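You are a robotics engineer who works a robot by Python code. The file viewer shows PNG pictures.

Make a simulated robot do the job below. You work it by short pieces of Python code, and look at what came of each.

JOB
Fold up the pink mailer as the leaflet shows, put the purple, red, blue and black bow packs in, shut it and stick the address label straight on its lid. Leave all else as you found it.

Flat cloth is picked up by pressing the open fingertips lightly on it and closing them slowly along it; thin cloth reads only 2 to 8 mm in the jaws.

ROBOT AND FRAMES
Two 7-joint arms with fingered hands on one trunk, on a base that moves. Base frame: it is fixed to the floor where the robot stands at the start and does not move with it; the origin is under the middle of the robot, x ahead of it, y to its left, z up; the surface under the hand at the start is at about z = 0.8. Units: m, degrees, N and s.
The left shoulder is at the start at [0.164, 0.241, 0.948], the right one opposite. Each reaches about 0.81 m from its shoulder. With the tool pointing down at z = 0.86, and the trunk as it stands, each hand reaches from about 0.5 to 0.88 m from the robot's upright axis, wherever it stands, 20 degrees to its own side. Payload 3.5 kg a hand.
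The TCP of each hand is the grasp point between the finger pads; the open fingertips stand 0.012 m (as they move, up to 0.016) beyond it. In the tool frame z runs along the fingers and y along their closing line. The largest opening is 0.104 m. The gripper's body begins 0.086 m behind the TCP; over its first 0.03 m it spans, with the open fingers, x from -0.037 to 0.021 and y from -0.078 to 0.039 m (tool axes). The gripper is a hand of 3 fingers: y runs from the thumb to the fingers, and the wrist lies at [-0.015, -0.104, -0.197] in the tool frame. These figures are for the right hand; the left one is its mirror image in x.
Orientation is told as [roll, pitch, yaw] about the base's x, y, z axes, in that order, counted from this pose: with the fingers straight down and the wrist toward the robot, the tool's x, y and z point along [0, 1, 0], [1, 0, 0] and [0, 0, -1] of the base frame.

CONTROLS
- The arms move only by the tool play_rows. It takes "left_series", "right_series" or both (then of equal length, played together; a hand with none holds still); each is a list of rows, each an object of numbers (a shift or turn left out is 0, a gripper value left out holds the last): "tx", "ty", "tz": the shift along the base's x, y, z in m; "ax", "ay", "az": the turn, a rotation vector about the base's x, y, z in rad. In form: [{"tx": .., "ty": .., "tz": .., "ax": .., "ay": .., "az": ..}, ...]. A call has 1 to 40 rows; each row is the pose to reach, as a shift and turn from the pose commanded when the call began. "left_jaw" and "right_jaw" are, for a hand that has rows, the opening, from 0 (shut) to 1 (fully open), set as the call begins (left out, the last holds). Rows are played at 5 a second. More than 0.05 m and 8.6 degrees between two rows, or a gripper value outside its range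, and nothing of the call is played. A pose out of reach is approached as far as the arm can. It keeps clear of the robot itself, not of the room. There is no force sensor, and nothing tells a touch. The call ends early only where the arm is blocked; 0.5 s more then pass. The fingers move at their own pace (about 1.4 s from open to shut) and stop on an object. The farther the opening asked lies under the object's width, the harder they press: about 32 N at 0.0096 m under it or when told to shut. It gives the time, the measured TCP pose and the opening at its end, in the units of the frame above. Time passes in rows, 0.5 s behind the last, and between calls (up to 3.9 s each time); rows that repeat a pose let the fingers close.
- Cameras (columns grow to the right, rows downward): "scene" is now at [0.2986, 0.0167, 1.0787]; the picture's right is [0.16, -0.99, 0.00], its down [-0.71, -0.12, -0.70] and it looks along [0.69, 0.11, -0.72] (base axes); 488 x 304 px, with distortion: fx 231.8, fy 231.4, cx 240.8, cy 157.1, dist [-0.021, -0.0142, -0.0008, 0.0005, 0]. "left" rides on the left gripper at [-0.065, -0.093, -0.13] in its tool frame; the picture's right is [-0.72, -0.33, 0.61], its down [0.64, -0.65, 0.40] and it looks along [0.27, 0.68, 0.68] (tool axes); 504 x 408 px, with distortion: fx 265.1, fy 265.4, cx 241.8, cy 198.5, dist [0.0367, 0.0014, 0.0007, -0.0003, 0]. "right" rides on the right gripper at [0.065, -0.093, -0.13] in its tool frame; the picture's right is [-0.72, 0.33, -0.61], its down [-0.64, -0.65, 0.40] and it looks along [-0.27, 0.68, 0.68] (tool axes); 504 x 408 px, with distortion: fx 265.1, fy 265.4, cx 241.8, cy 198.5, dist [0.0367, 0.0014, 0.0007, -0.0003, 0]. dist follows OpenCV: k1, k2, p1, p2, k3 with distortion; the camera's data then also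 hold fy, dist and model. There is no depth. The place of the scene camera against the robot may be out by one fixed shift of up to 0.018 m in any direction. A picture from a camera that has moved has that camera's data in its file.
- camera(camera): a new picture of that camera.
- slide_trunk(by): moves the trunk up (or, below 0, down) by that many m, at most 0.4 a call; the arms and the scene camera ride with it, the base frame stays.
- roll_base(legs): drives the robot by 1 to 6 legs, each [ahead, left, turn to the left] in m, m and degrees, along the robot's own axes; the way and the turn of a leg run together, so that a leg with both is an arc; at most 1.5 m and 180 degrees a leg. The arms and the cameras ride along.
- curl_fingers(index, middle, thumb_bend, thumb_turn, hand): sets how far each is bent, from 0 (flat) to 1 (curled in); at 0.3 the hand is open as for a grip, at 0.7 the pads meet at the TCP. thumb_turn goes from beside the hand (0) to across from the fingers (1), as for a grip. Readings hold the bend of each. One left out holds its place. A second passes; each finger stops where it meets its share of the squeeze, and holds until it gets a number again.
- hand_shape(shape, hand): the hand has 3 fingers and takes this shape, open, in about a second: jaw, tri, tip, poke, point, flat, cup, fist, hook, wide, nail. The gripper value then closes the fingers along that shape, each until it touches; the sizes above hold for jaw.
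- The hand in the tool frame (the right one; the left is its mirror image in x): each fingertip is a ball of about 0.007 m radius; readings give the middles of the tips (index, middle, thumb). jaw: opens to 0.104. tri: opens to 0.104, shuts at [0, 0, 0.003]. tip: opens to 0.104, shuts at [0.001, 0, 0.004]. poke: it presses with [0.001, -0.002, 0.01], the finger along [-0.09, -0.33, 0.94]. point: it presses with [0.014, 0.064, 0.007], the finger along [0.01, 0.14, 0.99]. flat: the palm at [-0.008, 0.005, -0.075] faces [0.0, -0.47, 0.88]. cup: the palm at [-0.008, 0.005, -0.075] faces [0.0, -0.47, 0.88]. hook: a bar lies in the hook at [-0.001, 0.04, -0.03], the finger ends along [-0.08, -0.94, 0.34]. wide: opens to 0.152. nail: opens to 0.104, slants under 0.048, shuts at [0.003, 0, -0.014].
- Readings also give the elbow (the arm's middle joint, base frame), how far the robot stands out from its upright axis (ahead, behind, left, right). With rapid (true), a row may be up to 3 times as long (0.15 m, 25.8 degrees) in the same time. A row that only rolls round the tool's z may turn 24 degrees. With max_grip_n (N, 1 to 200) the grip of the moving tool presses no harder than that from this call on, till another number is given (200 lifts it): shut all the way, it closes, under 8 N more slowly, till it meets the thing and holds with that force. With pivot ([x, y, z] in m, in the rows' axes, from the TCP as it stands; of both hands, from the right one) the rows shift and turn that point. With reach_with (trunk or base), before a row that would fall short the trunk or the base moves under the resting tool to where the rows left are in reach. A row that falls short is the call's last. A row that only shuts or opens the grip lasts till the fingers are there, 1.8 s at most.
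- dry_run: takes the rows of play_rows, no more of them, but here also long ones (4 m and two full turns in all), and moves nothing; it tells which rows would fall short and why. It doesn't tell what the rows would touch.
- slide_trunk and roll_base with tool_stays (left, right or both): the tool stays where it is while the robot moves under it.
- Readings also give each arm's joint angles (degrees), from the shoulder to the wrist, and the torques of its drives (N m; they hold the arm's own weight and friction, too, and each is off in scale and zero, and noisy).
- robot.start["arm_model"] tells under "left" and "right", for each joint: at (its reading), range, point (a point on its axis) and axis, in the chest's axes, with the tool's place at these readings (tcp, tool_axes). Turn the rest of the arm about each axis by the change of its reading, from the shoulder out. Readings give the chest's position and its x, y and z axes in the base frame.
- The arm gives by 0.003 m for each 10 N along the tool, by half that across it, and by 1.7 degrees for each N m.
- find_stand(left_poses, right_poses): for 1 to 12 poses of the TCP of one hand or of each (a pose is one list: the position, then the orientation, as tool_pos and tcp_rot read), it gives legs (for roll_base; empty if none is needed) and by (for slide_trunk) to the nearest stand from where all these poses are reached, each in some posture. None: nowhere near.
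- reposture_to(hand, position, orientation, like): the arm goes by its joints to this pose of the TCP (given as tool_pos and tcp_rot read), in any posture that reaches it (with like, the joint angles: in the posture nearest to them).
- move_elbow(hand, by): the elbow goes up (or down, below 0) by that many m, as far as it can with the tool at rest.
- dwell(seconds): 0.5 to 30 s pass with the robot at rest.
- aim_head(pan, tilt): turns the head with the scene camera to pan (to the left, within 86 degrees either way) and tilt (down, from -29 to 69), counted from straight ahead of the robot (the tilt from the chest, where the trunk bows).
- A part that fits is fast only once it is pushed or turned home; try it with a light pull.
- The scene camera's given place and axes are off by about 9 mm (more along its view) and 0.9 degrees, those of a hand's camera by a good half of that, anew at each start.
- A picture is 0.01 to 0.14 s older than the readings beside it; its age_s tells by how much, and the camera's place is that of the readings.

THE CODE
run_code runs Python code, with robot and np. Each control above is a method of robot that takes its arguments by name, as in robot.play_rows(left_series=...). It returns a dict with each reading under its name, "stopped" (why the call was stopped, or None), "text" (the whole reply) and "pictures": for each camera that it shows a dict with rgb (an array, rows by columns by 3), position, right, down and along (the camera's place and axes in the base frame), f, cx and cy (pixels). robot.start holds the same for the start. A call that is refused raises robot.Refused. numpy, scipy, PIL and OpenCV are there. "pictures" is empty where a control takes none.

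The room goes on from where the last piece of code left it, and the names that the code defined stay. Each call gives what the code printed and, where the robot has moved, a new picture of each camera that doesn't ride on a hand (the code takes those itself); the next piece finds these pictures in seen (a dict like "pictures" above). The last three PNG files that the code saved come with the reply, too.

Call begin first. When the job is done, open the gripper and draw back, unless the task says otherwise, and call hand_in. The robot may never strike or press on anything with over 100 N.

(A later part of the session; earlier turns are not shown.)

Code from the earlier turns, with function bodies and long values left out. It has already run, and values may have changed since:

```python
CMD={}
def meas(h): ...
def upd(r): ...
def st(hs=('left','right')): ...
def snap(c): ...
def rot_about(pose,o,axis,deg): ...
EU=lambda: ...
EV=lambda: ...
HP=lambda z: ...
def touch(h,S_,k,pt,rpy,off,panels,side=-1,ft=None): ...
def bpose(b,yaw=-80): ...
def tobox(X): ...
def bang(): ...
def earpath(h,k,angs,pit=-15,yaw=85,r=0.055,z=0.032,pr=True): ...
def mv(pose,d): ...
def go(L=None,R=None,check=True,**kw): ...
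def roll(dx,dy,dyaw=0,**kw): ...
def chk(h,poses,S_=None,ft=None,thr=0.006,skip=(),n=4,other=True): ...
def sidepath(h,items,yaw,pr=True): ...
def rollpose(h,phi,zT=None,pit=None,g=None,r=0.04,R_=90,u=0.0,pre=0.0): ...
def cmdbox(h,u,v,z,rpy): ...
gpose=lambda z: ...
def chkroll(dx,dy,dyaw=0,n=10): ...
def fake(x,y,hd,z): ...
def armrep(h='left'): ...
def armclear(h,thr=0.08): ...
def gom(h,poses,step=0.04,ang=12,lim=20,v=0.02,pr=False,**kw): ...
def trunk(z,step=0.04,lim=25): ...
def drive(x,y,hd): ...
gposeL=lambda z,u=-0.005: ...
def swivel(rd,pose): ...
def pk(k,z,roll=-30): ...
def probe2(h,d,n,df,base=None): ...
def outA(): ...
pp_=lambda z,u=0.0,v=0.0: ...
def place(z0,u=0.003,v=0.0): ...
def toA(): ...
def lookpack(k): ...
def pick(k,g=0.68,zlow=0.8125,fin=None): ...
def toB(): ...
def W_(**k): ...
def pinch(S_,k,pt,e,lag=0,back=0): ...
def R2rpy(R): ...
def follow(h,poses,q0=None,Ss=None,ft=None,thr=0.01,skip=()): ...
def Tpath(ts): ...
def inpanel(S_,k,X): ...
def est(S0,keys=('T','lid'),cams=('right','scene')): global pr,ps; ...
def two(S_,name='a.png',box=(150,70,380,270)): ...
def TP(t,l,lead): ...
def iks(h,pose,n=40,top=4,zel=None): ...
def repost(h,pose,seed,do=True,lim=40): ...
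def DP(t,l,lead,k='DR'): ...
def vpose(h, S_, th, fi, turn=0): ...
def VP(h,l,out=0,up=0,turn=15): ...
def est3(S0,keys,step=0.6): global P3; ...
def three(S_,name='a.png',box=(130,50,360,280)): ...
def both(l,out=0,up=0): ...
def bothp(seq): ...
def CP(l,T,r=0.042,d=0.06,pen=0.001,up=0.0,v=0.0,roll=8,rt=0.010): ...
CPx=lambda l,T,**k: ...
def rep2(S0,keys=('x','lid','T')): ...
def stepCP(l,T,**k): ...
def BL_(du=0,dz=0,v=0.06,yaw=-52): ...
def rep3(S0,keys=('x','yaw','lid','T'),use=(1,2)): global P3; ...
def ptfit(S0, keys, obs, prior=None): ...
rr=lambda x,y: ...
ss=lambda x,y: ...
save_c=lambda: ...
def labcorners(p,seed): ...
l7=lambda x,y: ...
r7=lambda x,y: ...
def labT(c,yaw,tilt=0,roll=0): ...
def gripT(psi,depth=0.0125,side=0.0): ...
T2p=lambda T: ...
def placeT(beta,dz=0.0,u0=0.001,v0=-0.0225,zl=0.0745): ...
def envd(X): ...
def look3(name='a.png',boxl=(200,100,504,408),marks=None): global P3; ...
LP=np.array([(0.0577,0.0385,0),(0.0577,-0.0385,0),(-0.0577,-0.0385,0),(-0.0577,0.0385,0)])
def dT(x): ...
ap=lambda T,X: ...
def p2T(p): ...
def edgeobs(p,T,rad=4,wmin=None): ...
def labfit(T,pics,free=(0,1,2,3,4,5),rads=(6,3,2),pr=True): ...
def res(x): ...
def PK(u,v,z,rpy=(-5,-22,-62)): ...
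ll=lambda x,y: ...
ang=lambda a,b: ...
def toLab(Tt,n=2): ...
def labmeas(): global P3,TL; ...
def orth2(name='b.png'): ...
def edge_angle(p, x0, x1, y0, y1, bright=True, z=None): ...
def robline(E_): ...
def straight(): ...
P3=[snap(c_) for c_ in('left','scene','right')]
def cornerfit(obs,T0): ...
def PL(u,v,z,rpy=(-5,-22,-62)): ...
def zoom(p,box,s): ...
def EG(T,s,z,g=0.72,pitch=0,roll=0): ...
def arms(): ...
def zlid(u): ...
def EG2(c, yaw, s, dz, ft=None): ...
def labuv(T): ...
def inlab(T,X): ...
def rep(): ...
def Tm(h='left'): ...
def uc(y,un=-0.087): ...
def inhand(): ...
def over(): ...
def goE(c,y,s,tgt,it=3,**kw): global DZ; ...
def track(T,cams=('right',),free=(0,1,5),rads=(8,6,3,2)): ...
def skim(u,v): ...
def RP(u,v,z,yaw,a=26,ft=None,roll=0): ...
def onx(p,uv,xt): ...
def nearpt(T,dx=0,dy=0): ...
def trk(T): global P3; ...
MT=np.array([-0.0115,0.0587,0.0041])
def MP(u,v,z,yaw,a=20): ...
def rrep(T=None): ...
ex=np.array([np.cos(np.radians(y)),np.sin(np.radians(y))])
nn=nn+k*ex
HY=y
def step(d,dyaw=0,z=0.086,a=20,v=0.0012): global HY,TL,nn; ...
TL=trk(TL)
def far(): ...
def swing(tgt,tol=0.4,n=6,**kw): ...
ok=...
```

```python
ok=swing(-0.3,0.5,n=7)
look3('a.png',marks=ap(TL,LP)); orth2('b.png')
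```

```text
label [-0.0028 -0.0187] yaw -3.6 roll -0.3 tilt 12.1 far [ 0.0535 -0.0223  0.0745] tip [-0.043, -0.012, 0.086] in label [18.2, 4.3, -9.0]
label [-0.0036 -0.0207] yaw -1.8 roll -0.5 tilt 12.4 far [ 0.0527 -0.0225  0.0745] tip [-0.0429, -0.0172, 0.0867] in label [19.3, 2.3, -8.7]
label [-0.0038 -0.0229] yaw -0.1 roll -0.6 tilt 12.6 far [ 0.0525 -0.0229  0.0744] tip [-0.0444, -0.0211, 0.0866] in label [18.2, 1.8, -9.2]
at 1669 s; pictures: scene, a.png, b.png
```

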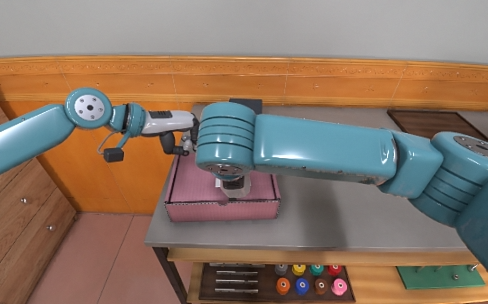

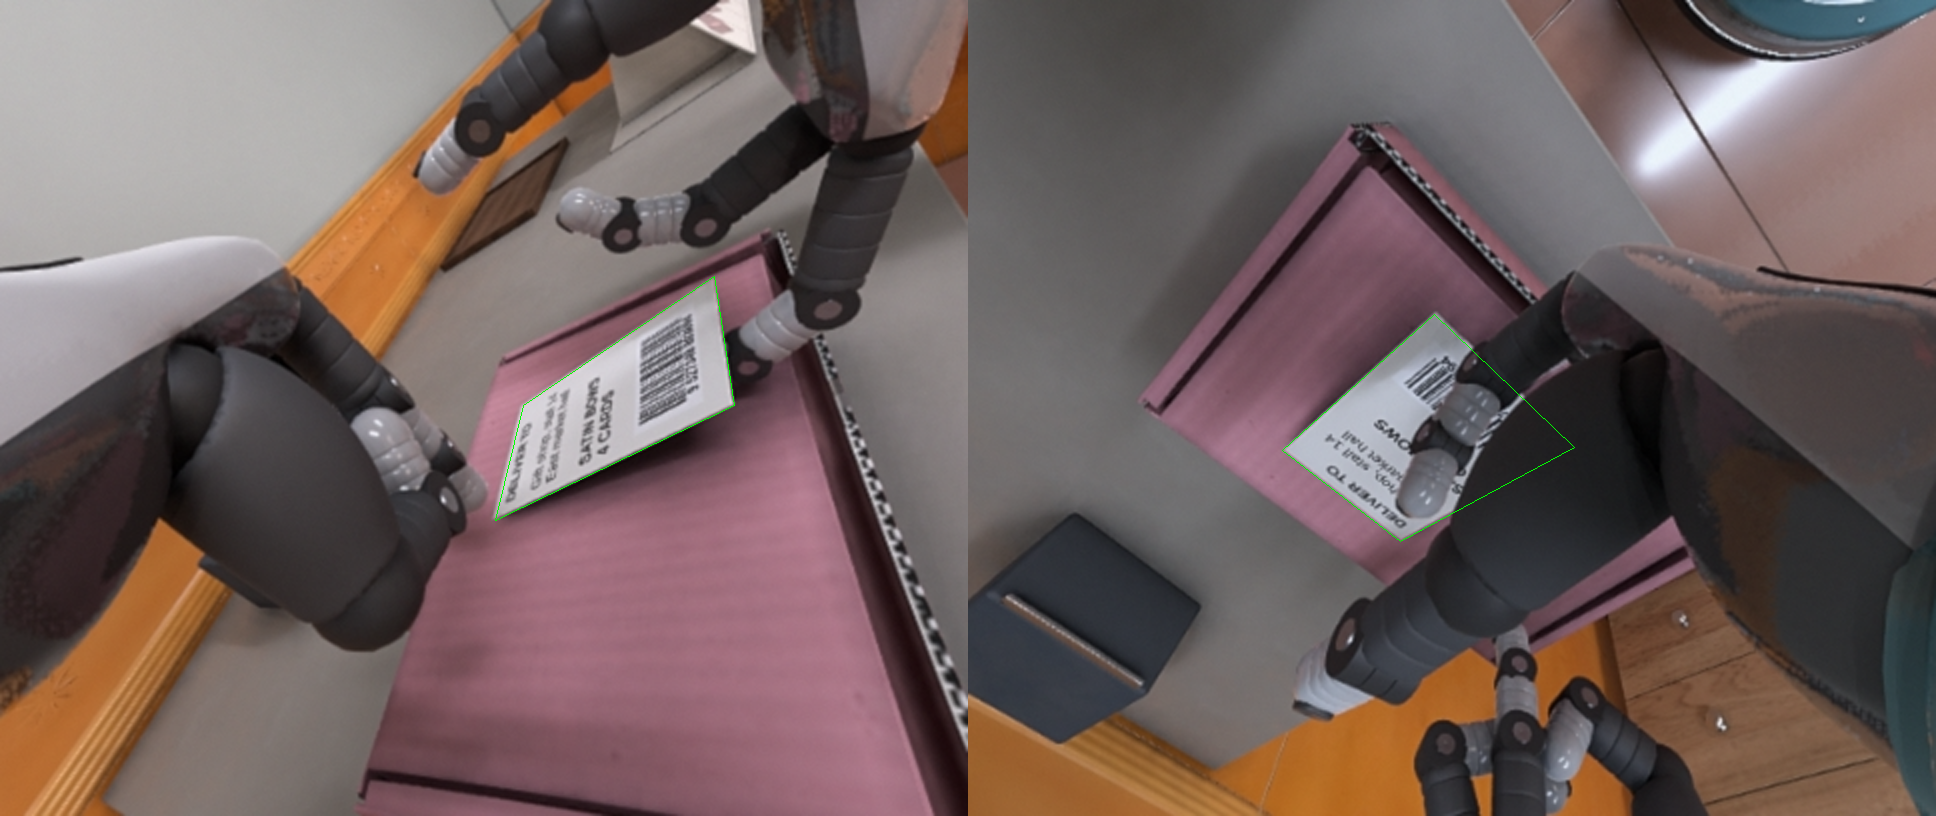

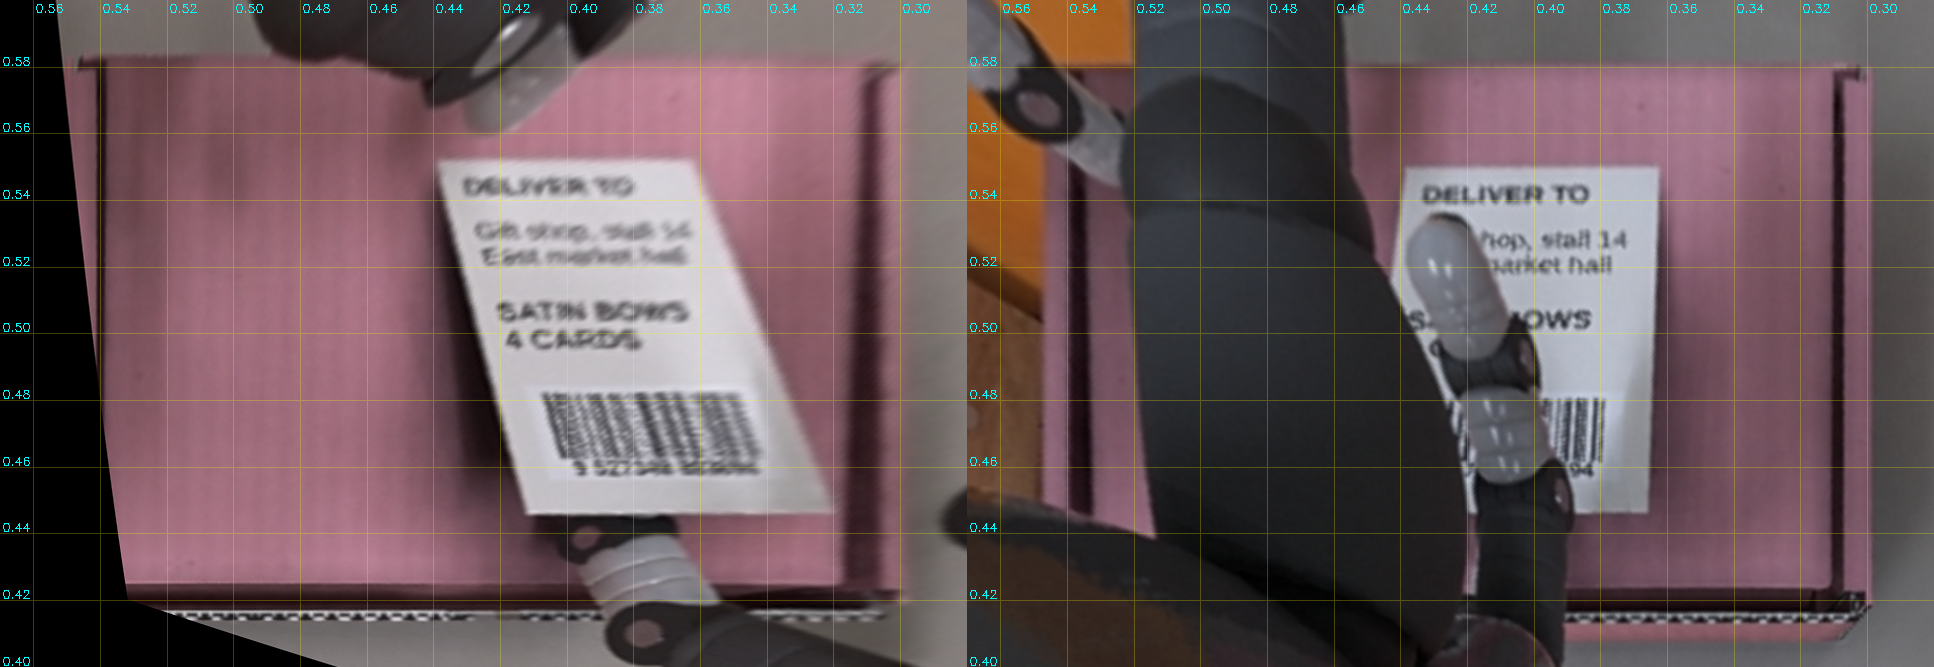

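```python
def st2(ps=None):
    ps=ps or [snap('left'),snap('right')]; xf=ap(TL,[[0.0577,0,0]])[0]; o=[]
    for p,r_ in zip(ps,((0.32,0.385),(0.32,0.445))):
        a=robline(edge_angle(p,xf[0]-0.006,xf[0]+0.005,xf[1]-0.034,xf[1]+0.03)); b=robline(edge_angle(p,0.572,0.592,*r_,bright=False)); o.append((a,b))
    print('  far edge / rear edge',o)
st2()
for a in (23,26,29):
    ok=step([0.0012,0],a=a,z=0.085)
    if not ok: break
st2(); print(arms())
look3('a.png',marks=ap(TL,LP))
```

```text
far edge / rear edge [((np.float64(-0.0), np.float64(0.5521), 32), (np.float64(0.29), np.float64(0.5827), 27)), ((np.float64(0.27), np.float64(0.5499), 32), (np.float64(0.06), np.float64(0.5809), 56))]
label [-0.0031 -0.0219] yaw -0.7 roll -0.6 tilt 12.0 far [ 0.0534 -0.0225  0.0747] tip [-0.0434, -0.0208, 0.0844] in label [18.7, 0.7, -10.6]
label [-0.0009 -0.0226] yaw -0.1 roll -0.4 tilt 11.3 far [ 0.0557 -0.0226  0.0749] tip [-0.0417, -0.0201, 0.0839] in label [18.1, 2.4, -10.3]
label [ 0.0001 -0.0222] yaw -0.6 roll -0.5 tilt 11.8 far [ 0.0566 -0.0228  0.0747] tip [-0.04, -0.0202, 0.0855] in label [18.7, 1.6, -9.1]
  far edge / rear edge [((np.float64(-0.95), np.float64(0.5567), 32), (np.float64(-0.31), np.float64(0.5831), 15)), ((np.float64(-0.44), np.float64(0.5549), 32), (np.float64(0.13), np.float64(0.5813), 59))]
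(62, 'idx', 'thtip')
at 1673 s; pictures: scene, a.png
```

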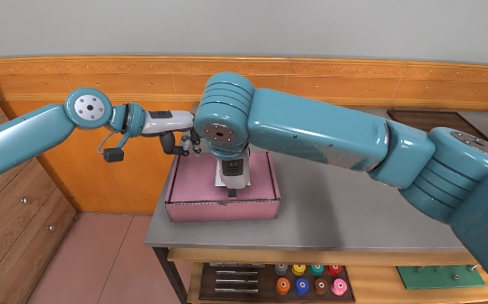

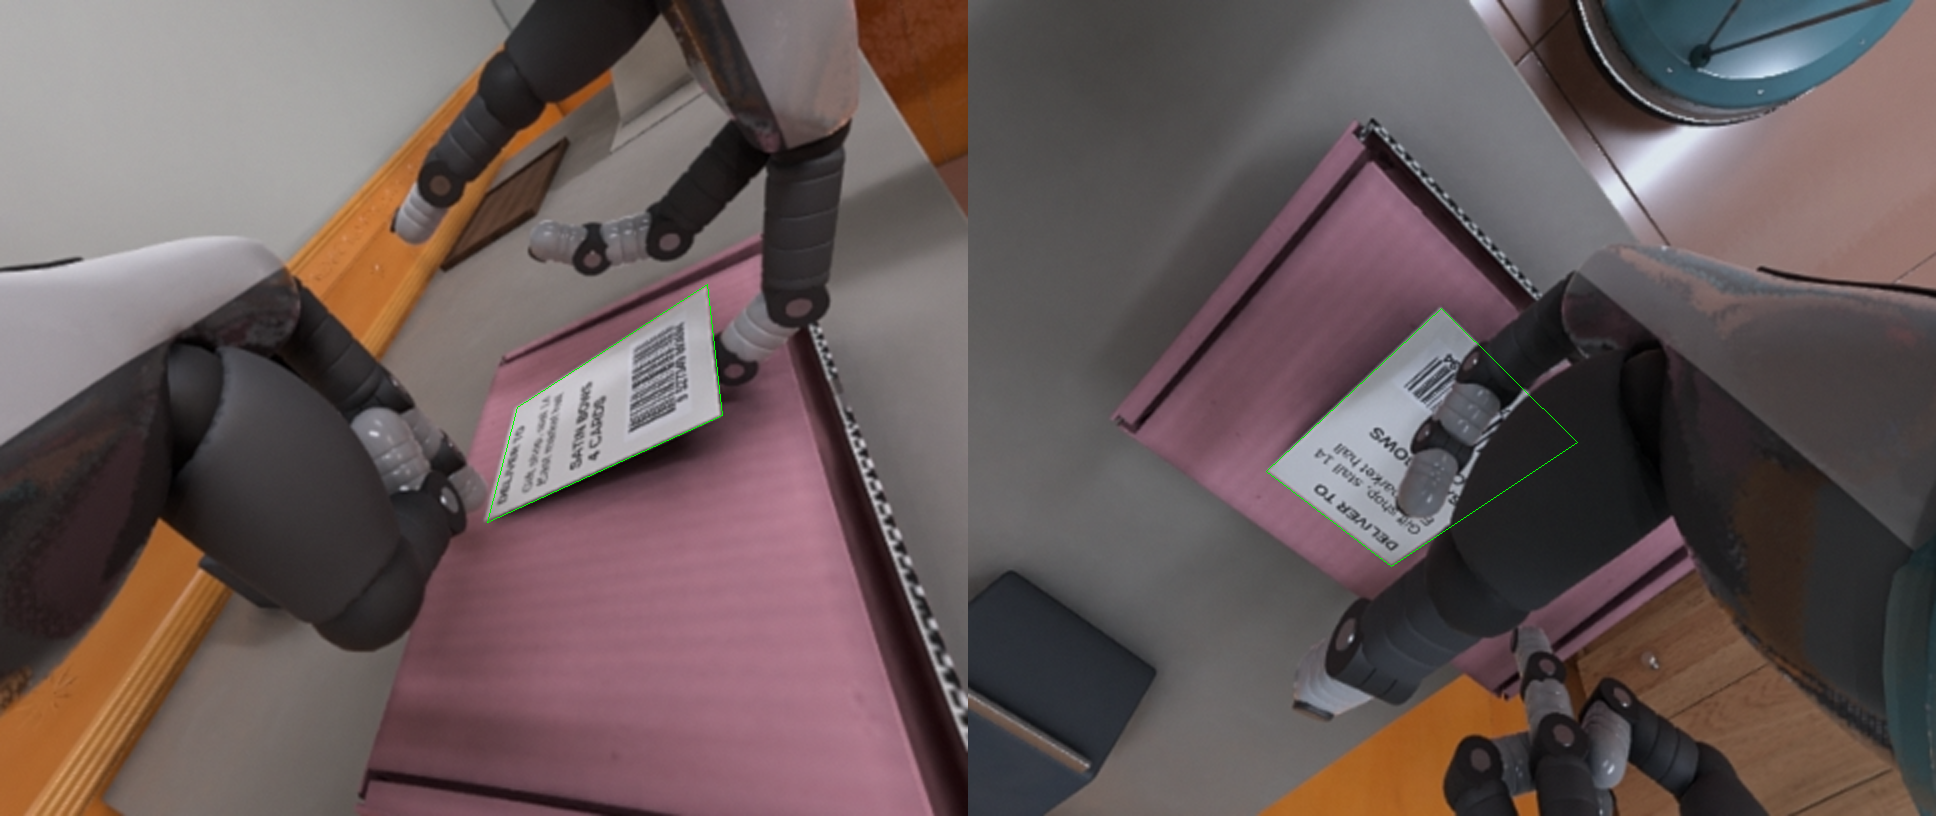

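```python
def back(du,dv=0,z=0.083,a=29):
    global nn,TL
    nn=nn+np.array([du,dv]); go(R=MP(nn[0],nn[1],z,HY,a),v=0.001,w=1,quiet=True,check=False); TL=trk(TL)
    p_,R_=meas('right'); return (inlab(TL,p_+R_@MT)+[0.0577,0,0])*1000
for i in range(8):
    yy=labuv(TL)[1]
    r=back(-0.003,np.clip(0.0012*yy,-0.001,0.001))
    if r[0]<3.5 or far()[0]<0.052: break
st2()
look3('a.png',marks=ap(TL,LP))
```

```text
label [-0.0009 -0.022 ] yaw -0.5 roll -0.4 tilt 10.7 far [ 0.0558 -0.0225  0.0751] tip [-0.0438, -0.0194, 0.0829] in label [16.1, 2.3, -10.9]
label [-0.002  -0.0227] yaw 0.0 roll -0.5 tilt 10.5 far [ 0.0547 -0.0226  0.0748] tip [-0.046, -0.0218, 0.0829] in label [14.9, 1.0, -10.4]
label [-0.0031 -0.0231] yaw 0.2 roll -0.5 tilt 9.9 far [ 0.0537 -0.0229  0.0746] tip [-0.0491, -0.0209, 0.0825] in label [12.8, 2.5, -9.8]
label [-0.0037 -0.024 ] yaw -0.2 roll -0.8 tilt 9.8 far [ 0.0532 -0.0241  0.0737] tip [-0.0517, -0.0212, 0.0833] in label [10.4, 2.7, -8.4]
label [-0.0042 -0.0229] yaw -0.3 roll -0.6 tilt 9.7 far [ 0.0527 -0.0232  0.0744] tip [-0.0558, -0.0188, 0.0828] in label [7.1, 4.0, -10.0]
label [-0.0051 -0.0225] yaw 0.3 roll -0.4 tilt 9.7 far [ 0.0518 -0.0222  0.075 ] tip [-0.0576, -0.0218, 0.0826] in label [6.3, 1.1, -10.9]
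  far edge / rear edge [((np.float64(0.45), np.float64(0.5517), 32), (np.float64(-0.48), np.float64(0.5834), 19)), ((np.float64(0.87), np.float64(0.5499), 32), (np.float64(0.14), np.float64(0.5812), 58))]
at 1679 s; pictures: scene, a.png
```

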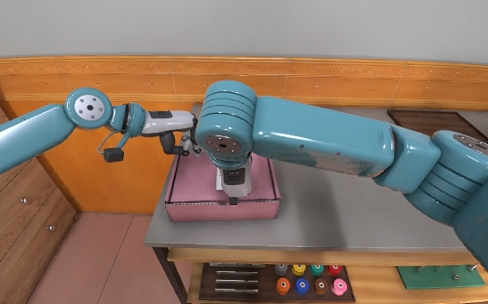

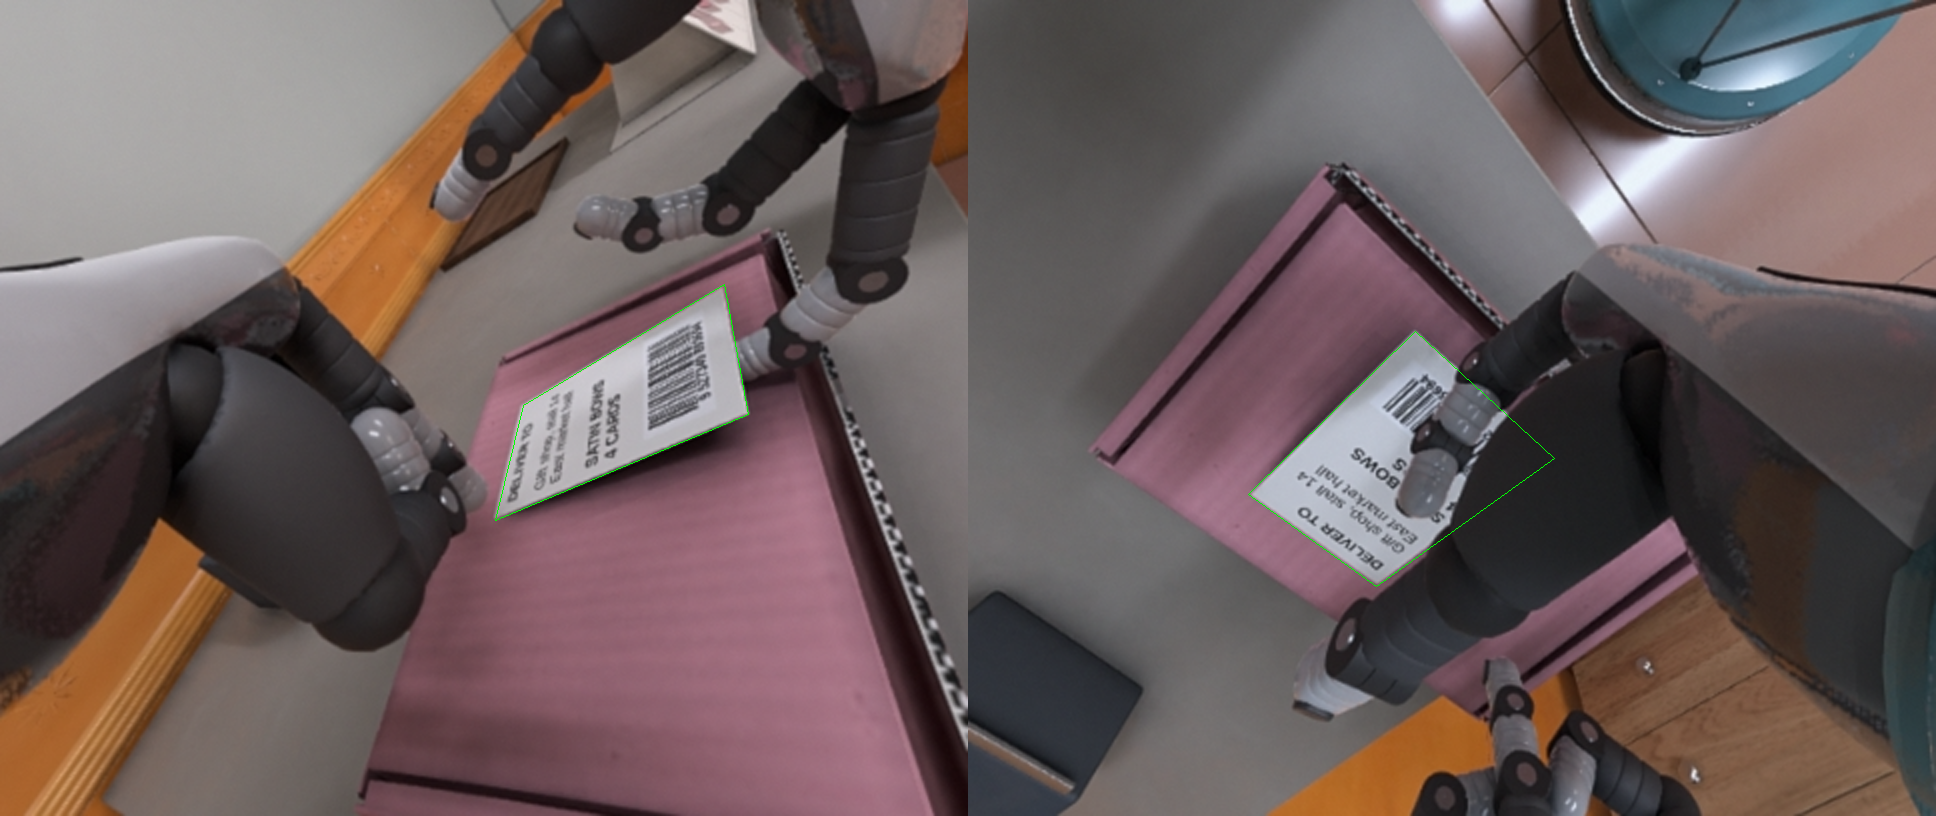

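```python
for a in (31,33,33):
    r=back(0.0025,0.0003,z=0.082,a=a)
    if far()[0]>0.0565 or r[0]<2: break
st2()
look3('a.png',marks=ap(TL,LP))
```

```text
label [-0.0041 -0.0223] yaw 0.4 roll -0.2 tilt 9.2 far [ 0.0528 -0.0219  0.0754] tip [-0.0571, -0.022, 0.082] in label [5.8, 0.7, -11.0]
label [-0.0031 -0.0232] yaw -0.2 roll -0.5 tilt 9.3 far [ 0.0538 -0.0233  0.0743] tip [-0.0533, -0.0203, 0.0815] in label [8.5, 2.8, -10.2]
label [-0.0026 -0.0224] yaw 0.0 roll -0.3 tilt 9.3 far [ 0.0543 -0.0223  0.075 ] tip [-0.0507, -0.0211, 0.0817] in label [10.7, 1.4, -10.5]
  far edge / rear edge [((np.float64(0.3), np.float64(0.5541), 33), (np.float64(-1.31), np.float64(0.584), 14)), ((np.float64(0.14), np.float64(0.5526), 33), (np.float64(0.04), np.float64(0.582), 58))]
at 1682 s; pictures: scene, a.png
```

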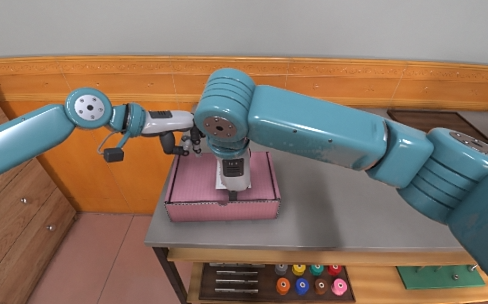

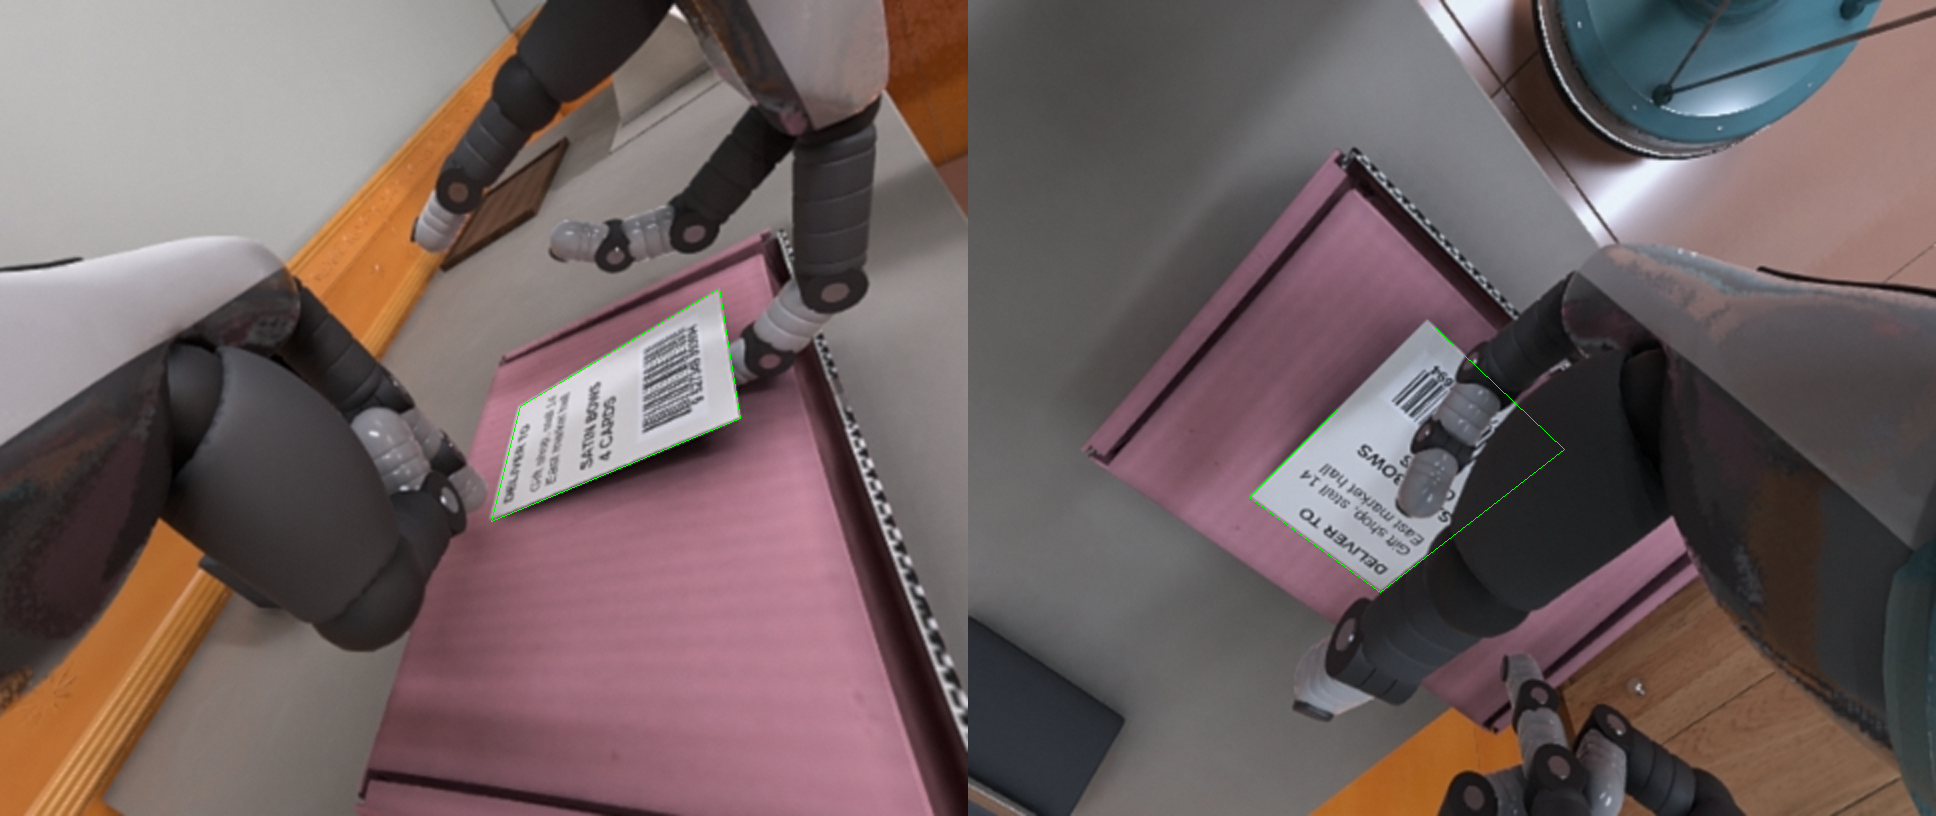

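```python
for a in (35,37,39,41,41,41):
    yy=labuv(TL)[1]
    r=back(0.002,np.clip(0.001*yy,-0.0007,0.0007),z=0.081,a=a)
    if far()[0]>0.0585 or r[0]<3: break
AF=a; st2(); print(arms()); st(['right'])
look3('a.png',marks=ap(TL,LP))
```

```text
label [-0.0018 -0.0234] yaw 0.0 roll -0.5 tilt 9.1 far [ 0.0552 -0.0234  0.0745] tip [-0.0479, -0.0219, 0.0809] in label [12.6, 1.6, -9.9]
label [-0.0004 -0.0224] yaw -0.0 roll -0.2 tilt 9.6 far [ 0.0565 -0.0224  0.075 ] tip [-0.047, -0.0209, 0.0808] in label [12.4, 1.6, -11.6]
label [ 0.0012 -0.0224] yaw 0.2 roll -0.2 tilt 9.5 far [ 0.0581 -0.0222  0.0753] tip [-0.046, -0.022, 0.0818] in label [11.6, 0.6, -10.7]
label [ 0.0035 -0.0238] yaw 0.1 roll -0.5 tilt 9.5 far [ 0.0604 -0.0237  0.0743] tip [-0.0427, -0.0215, 0.0813] in label [12.5, 2.6, -10.1]
  far edge / rear edge [((np.float64(0.47), np.float64(0.5597), 32), (np.float64(-0.61), np.float64(0.5832), 7)), ((np.float64(0.13), np.float64(0.5586), 32), (np.float64(0.01), np.float64(0.5824), 53))]
(59, 'mid', 'thtip')
right [0.4916, 0.3907, 0.9303] [-0.1, 49.1, -179.9] err [ 0.6 -0.5  0.3] F [ 0.2 -0.2 -1.3] gap 0.0355 q [  92    3  -75   77   66  -97 -113] leaf 0.49
at 1687 s; pictures: scene, a.png
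```

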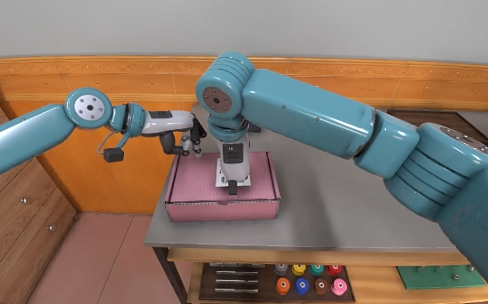

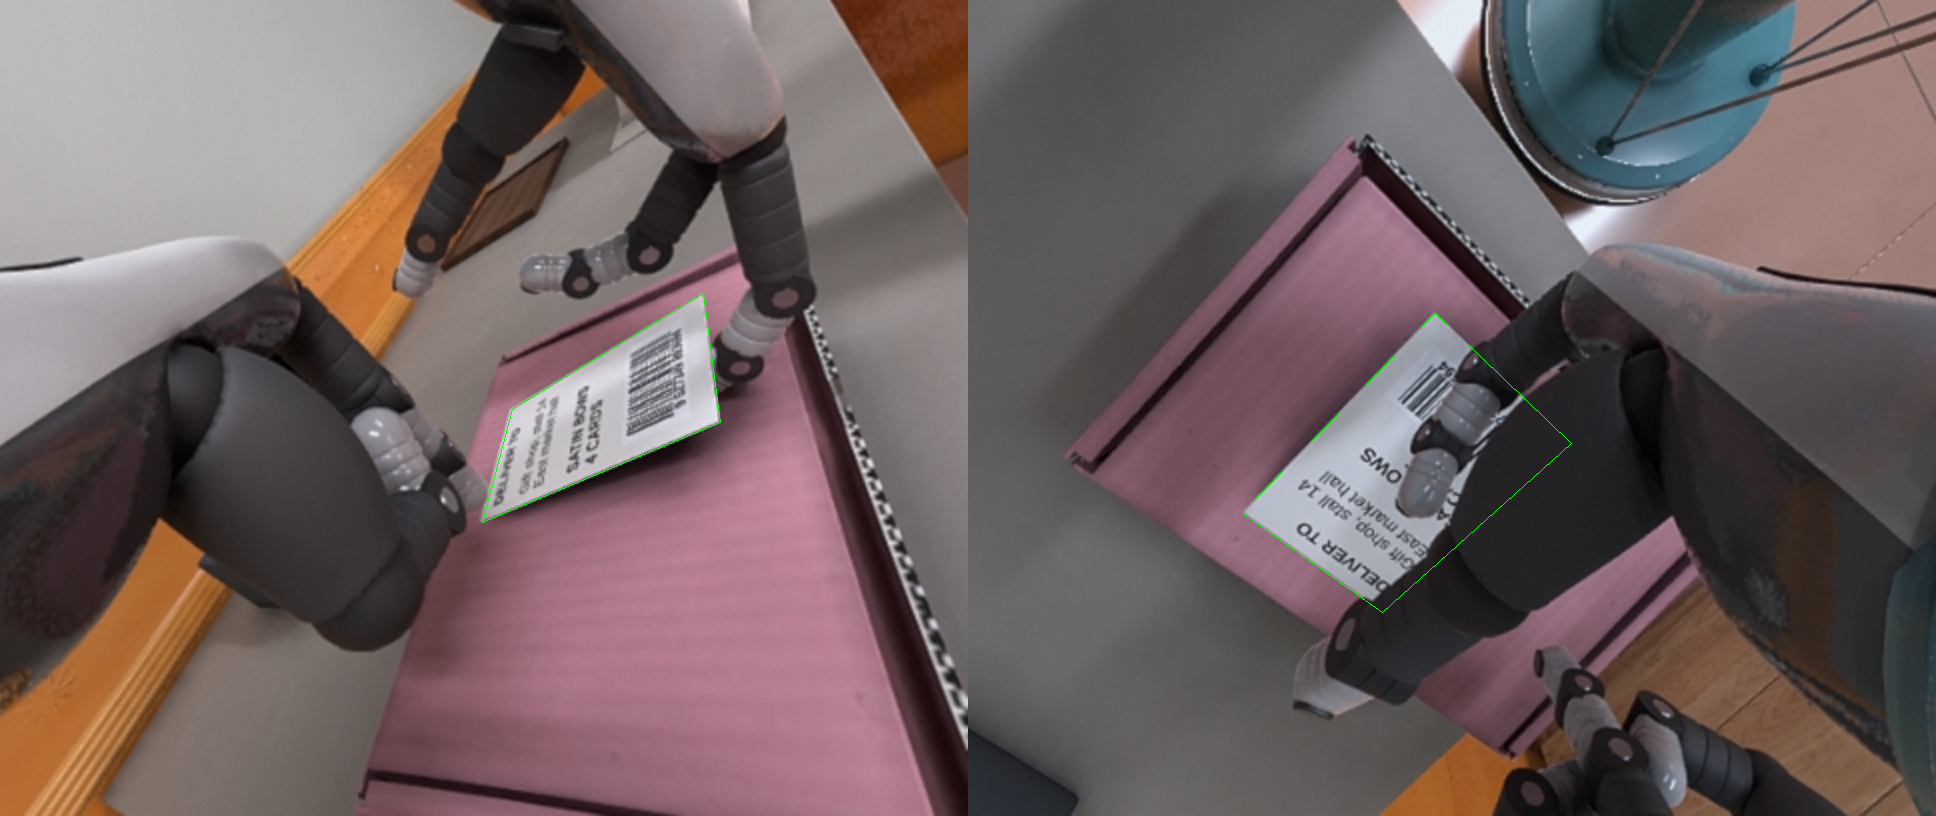

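```python
for i in range(8):
    yy=labuv(TL)[1]
    r=back(-0.002,np.clip(0.001*yy,-0.0007,0.0007),z=0.080,a=AF)
    if r[0]<2.0 or r[2]>-5: break
st2()
look3('a.png',marks=ap(TL,LP))
```

```text
label [ 0.0033 -0.0229] yaw 0.1 roll -0.3 tilt 8.6 far [ 0.0603 -0.0228  0.0748] tip [-0.0445, -0.0197, 0.08] in label [11.0, 3.3, -10.6]
label [ 0.003  -0.0225] yaw -0.0 roll -0.3 tilt 8.8 far [ 0.06   -0.0225  0.075 ] tip [-0.0475, -0.0197, 0.0814] in label [8.2, 2.9, -10.2]
label [ 0.0032 -0.023 ] yaw 0.0 roll -0.3 tilt 8.3 far [ 0.0603 -0.023   0.0749] tip [-0.0492, -0.0198, 0.0823] in label [6.0, 3.3, -8.6]
label [ 0.0026 -0.0223] yaw -0.1 roll -0.2 tilt 8.0 far [ 0.0598 -0.0223  0.0751] tip [-0.0499, -0.0204, 0.0797] in label [6.2, 1.8, -10.7]
label [ 0.0032 -0.023 ] yaw 0.3 roll -0.3 tilt 7.8 far [ 0.0603 -0.0228  0.0749] tip [-0.0503, -0.0197, 0.0801] in label [5.1, 3.6, -9.9]
label [ 0.0031 -0.0228] yaw 0.3 roll -0.2 tilt 7.0 far [ 0.0603 -0.0225  0.0752] tip [-0.0545, -0.019, 0.0796] in label [0.9, 4.2, -9.6]
  far edge / rear edge [((np.float64(0.3), np.float64(0.5597), 32), (np.float64(6.52), np.float64(0.5799), 3)), ((np.float64(0.17), np.float64(0.5593), 31), (np.float64(-0.01), np.float64(0.5833), 54))]
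at 1692 s; pictures: scene, a.png
```

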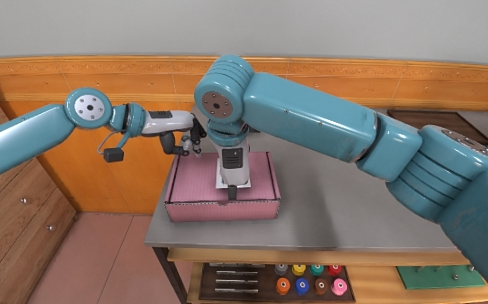

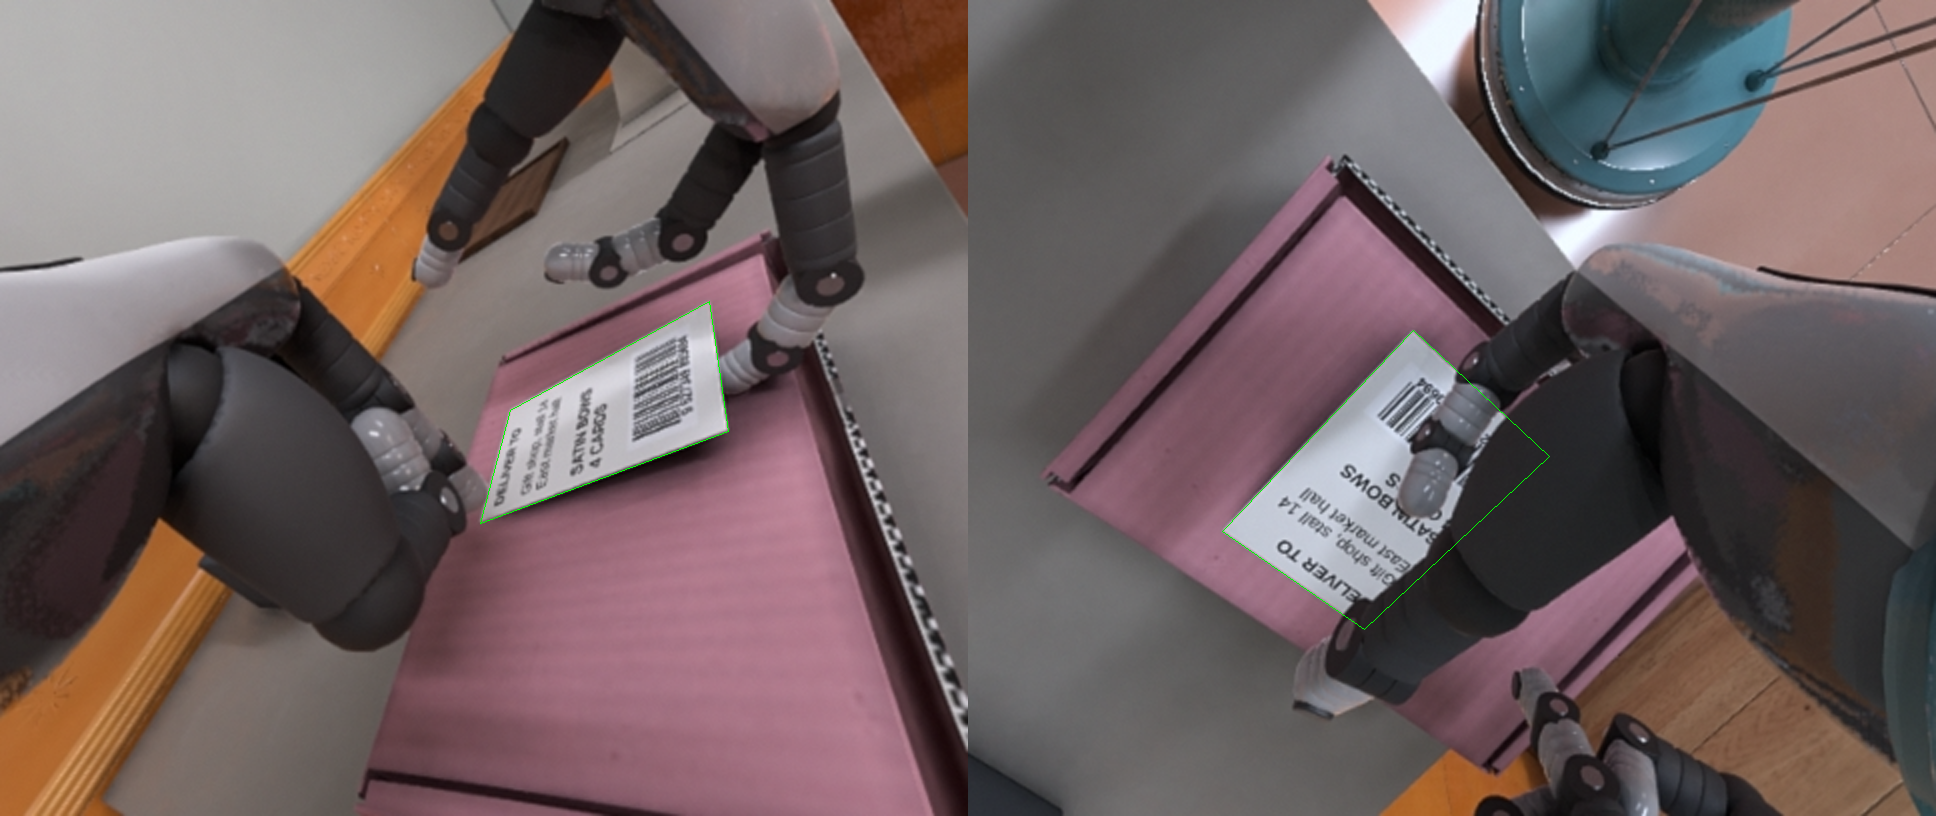

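```python
nn=nn+np.array([-0.014,0]); go(R=MP(nn[0],nn[1],0.0815,HY,AF),v=0.007,quiet=True,check=False)
Tp=placeT(-2.8,zl=0.0748,u0=0.003); 
look3('a.png'); TL=labfit(Tp,[P3[0],P3[2]],rads=(10,6,3,2)); print(labuv(TL)); st2([P3[0],P3[2]]); orth2('b.png')
```

```text
edges [[14, 20, 20, 16], [16, 20, 9, 7]] rms 0.36 centre [0.5031 0.4008 0.8758] rpy [ 0.09 -1.6  -0.11]
(array([ 0.0041, -0.0227]), np.float64(0.03944453054125133))
  far edge / rear edge [((np.float64(0.8), np.float64(0.5608), 32), (np.float64(-2.1), np.float64(0.5837), 7)), ((np.float64(-0.13), np.float64(0.5611), 32), (np.float64(0.01), np.float64(0.5837), 57))]
at 1693 s; pictures: scene, a.png, b.png
```

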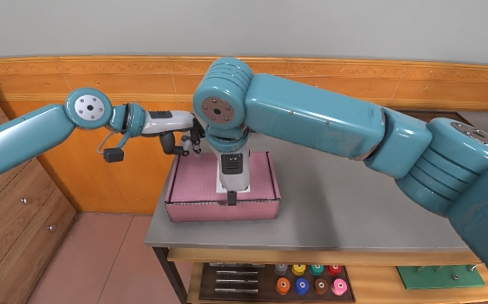

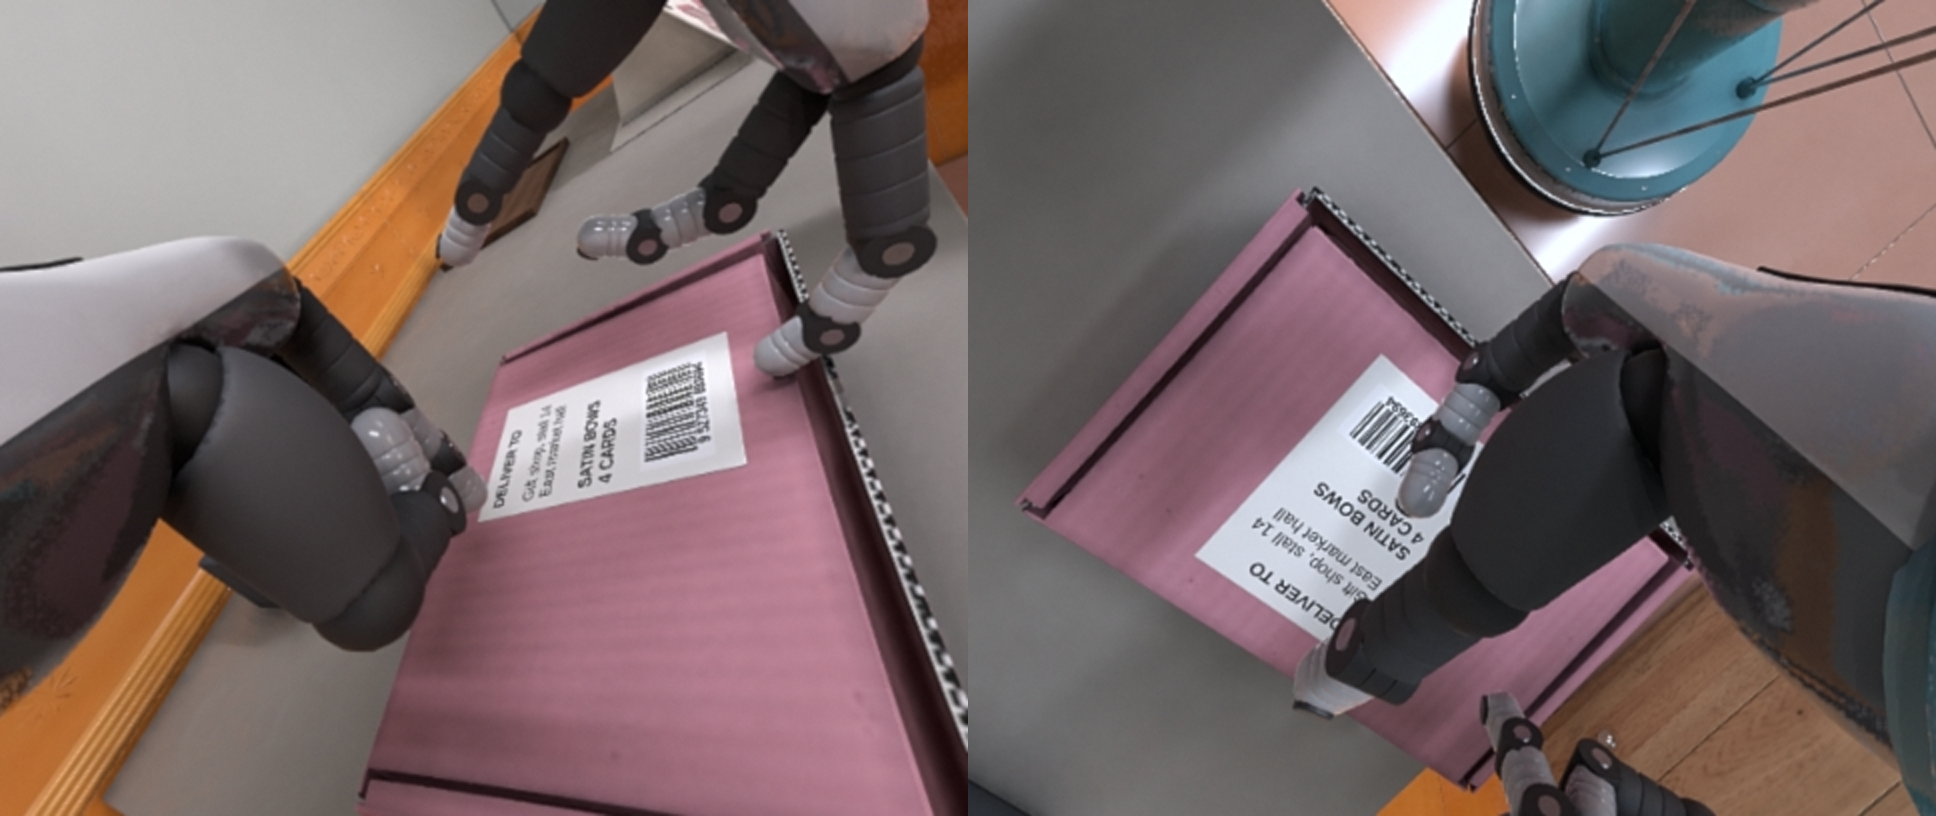

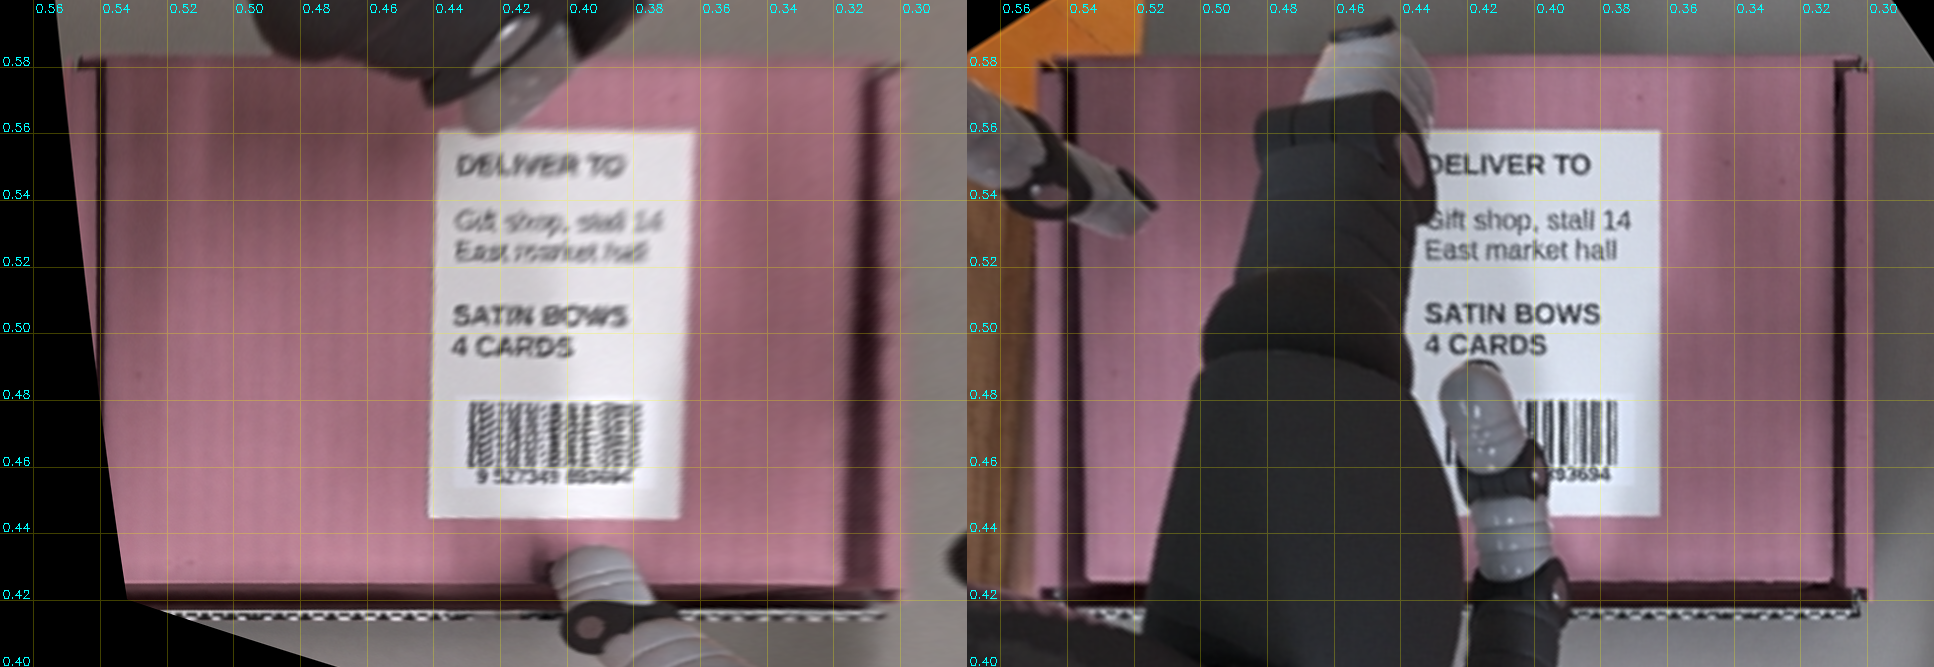

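```python
TLf=TL.copy()
gom('right',[MP(nn[0]-0.005,nn[1],0.10,HY,AF),MP(-0.135,-0.06,0.11,15,26)],lim=3,v=0.012)
upd(robot.hand_shape(shape='jaw',hand='right')); go(R=CMD['right'],rj=1.0,hold=4,check=False,quiet=True)
chk('left',[PL(0.003,-0.0225,0.11),PL(0.003,-0.0225,0.08),PL(-0.04,-0.045,0.08)])
gom('left',[PL(0.003,-0.0225,0.115),PL(0.003,-0.0225,0.088)],lim=3,v=0.012)
print(arms())
look3('a.png'); TL=labfit(TL,[P3[0],P3[2]]); print(labuv(TL))
```

```text
right [0.3882, 0.3601, 0.9667] [0.1, 64.1, -165.4] err [0.1 1.7 0.1] F [ 0.4  0.2 -1. ] gap 0.0355 q [ 96  22 -81 124  63 -95 -99] leaf 0.42
  elbow [0.27, 0.0631, 1.1071] {}
left clear {'idxtip/lid': -1} arms (45, 'palm', 'thtip')
left [0.5049, 0.4038, 0.8906] [-4.9, -22.1, -62.4] err [ 0.4  0.4 -1.7] F [-0.9  1.3  1.1] gap 0.0004 q [ 81  34 -79  87  96 -32 -20] 
  elbow [0.2666, 0.7798, 1.0454] {}
(82, 'palm', 'thtip')
edges [[0, 0, 0, 3], [11, 2, 0, 3]] rms 0.08 centre [0.5015 0.4004 0.8759] rpy [ 0.46 -2.72  0.11]
(array([ 0.0026, -0.0231]), np.float64(0.2630906910741303))
at 1703 s; pictures: scene, a.png
```

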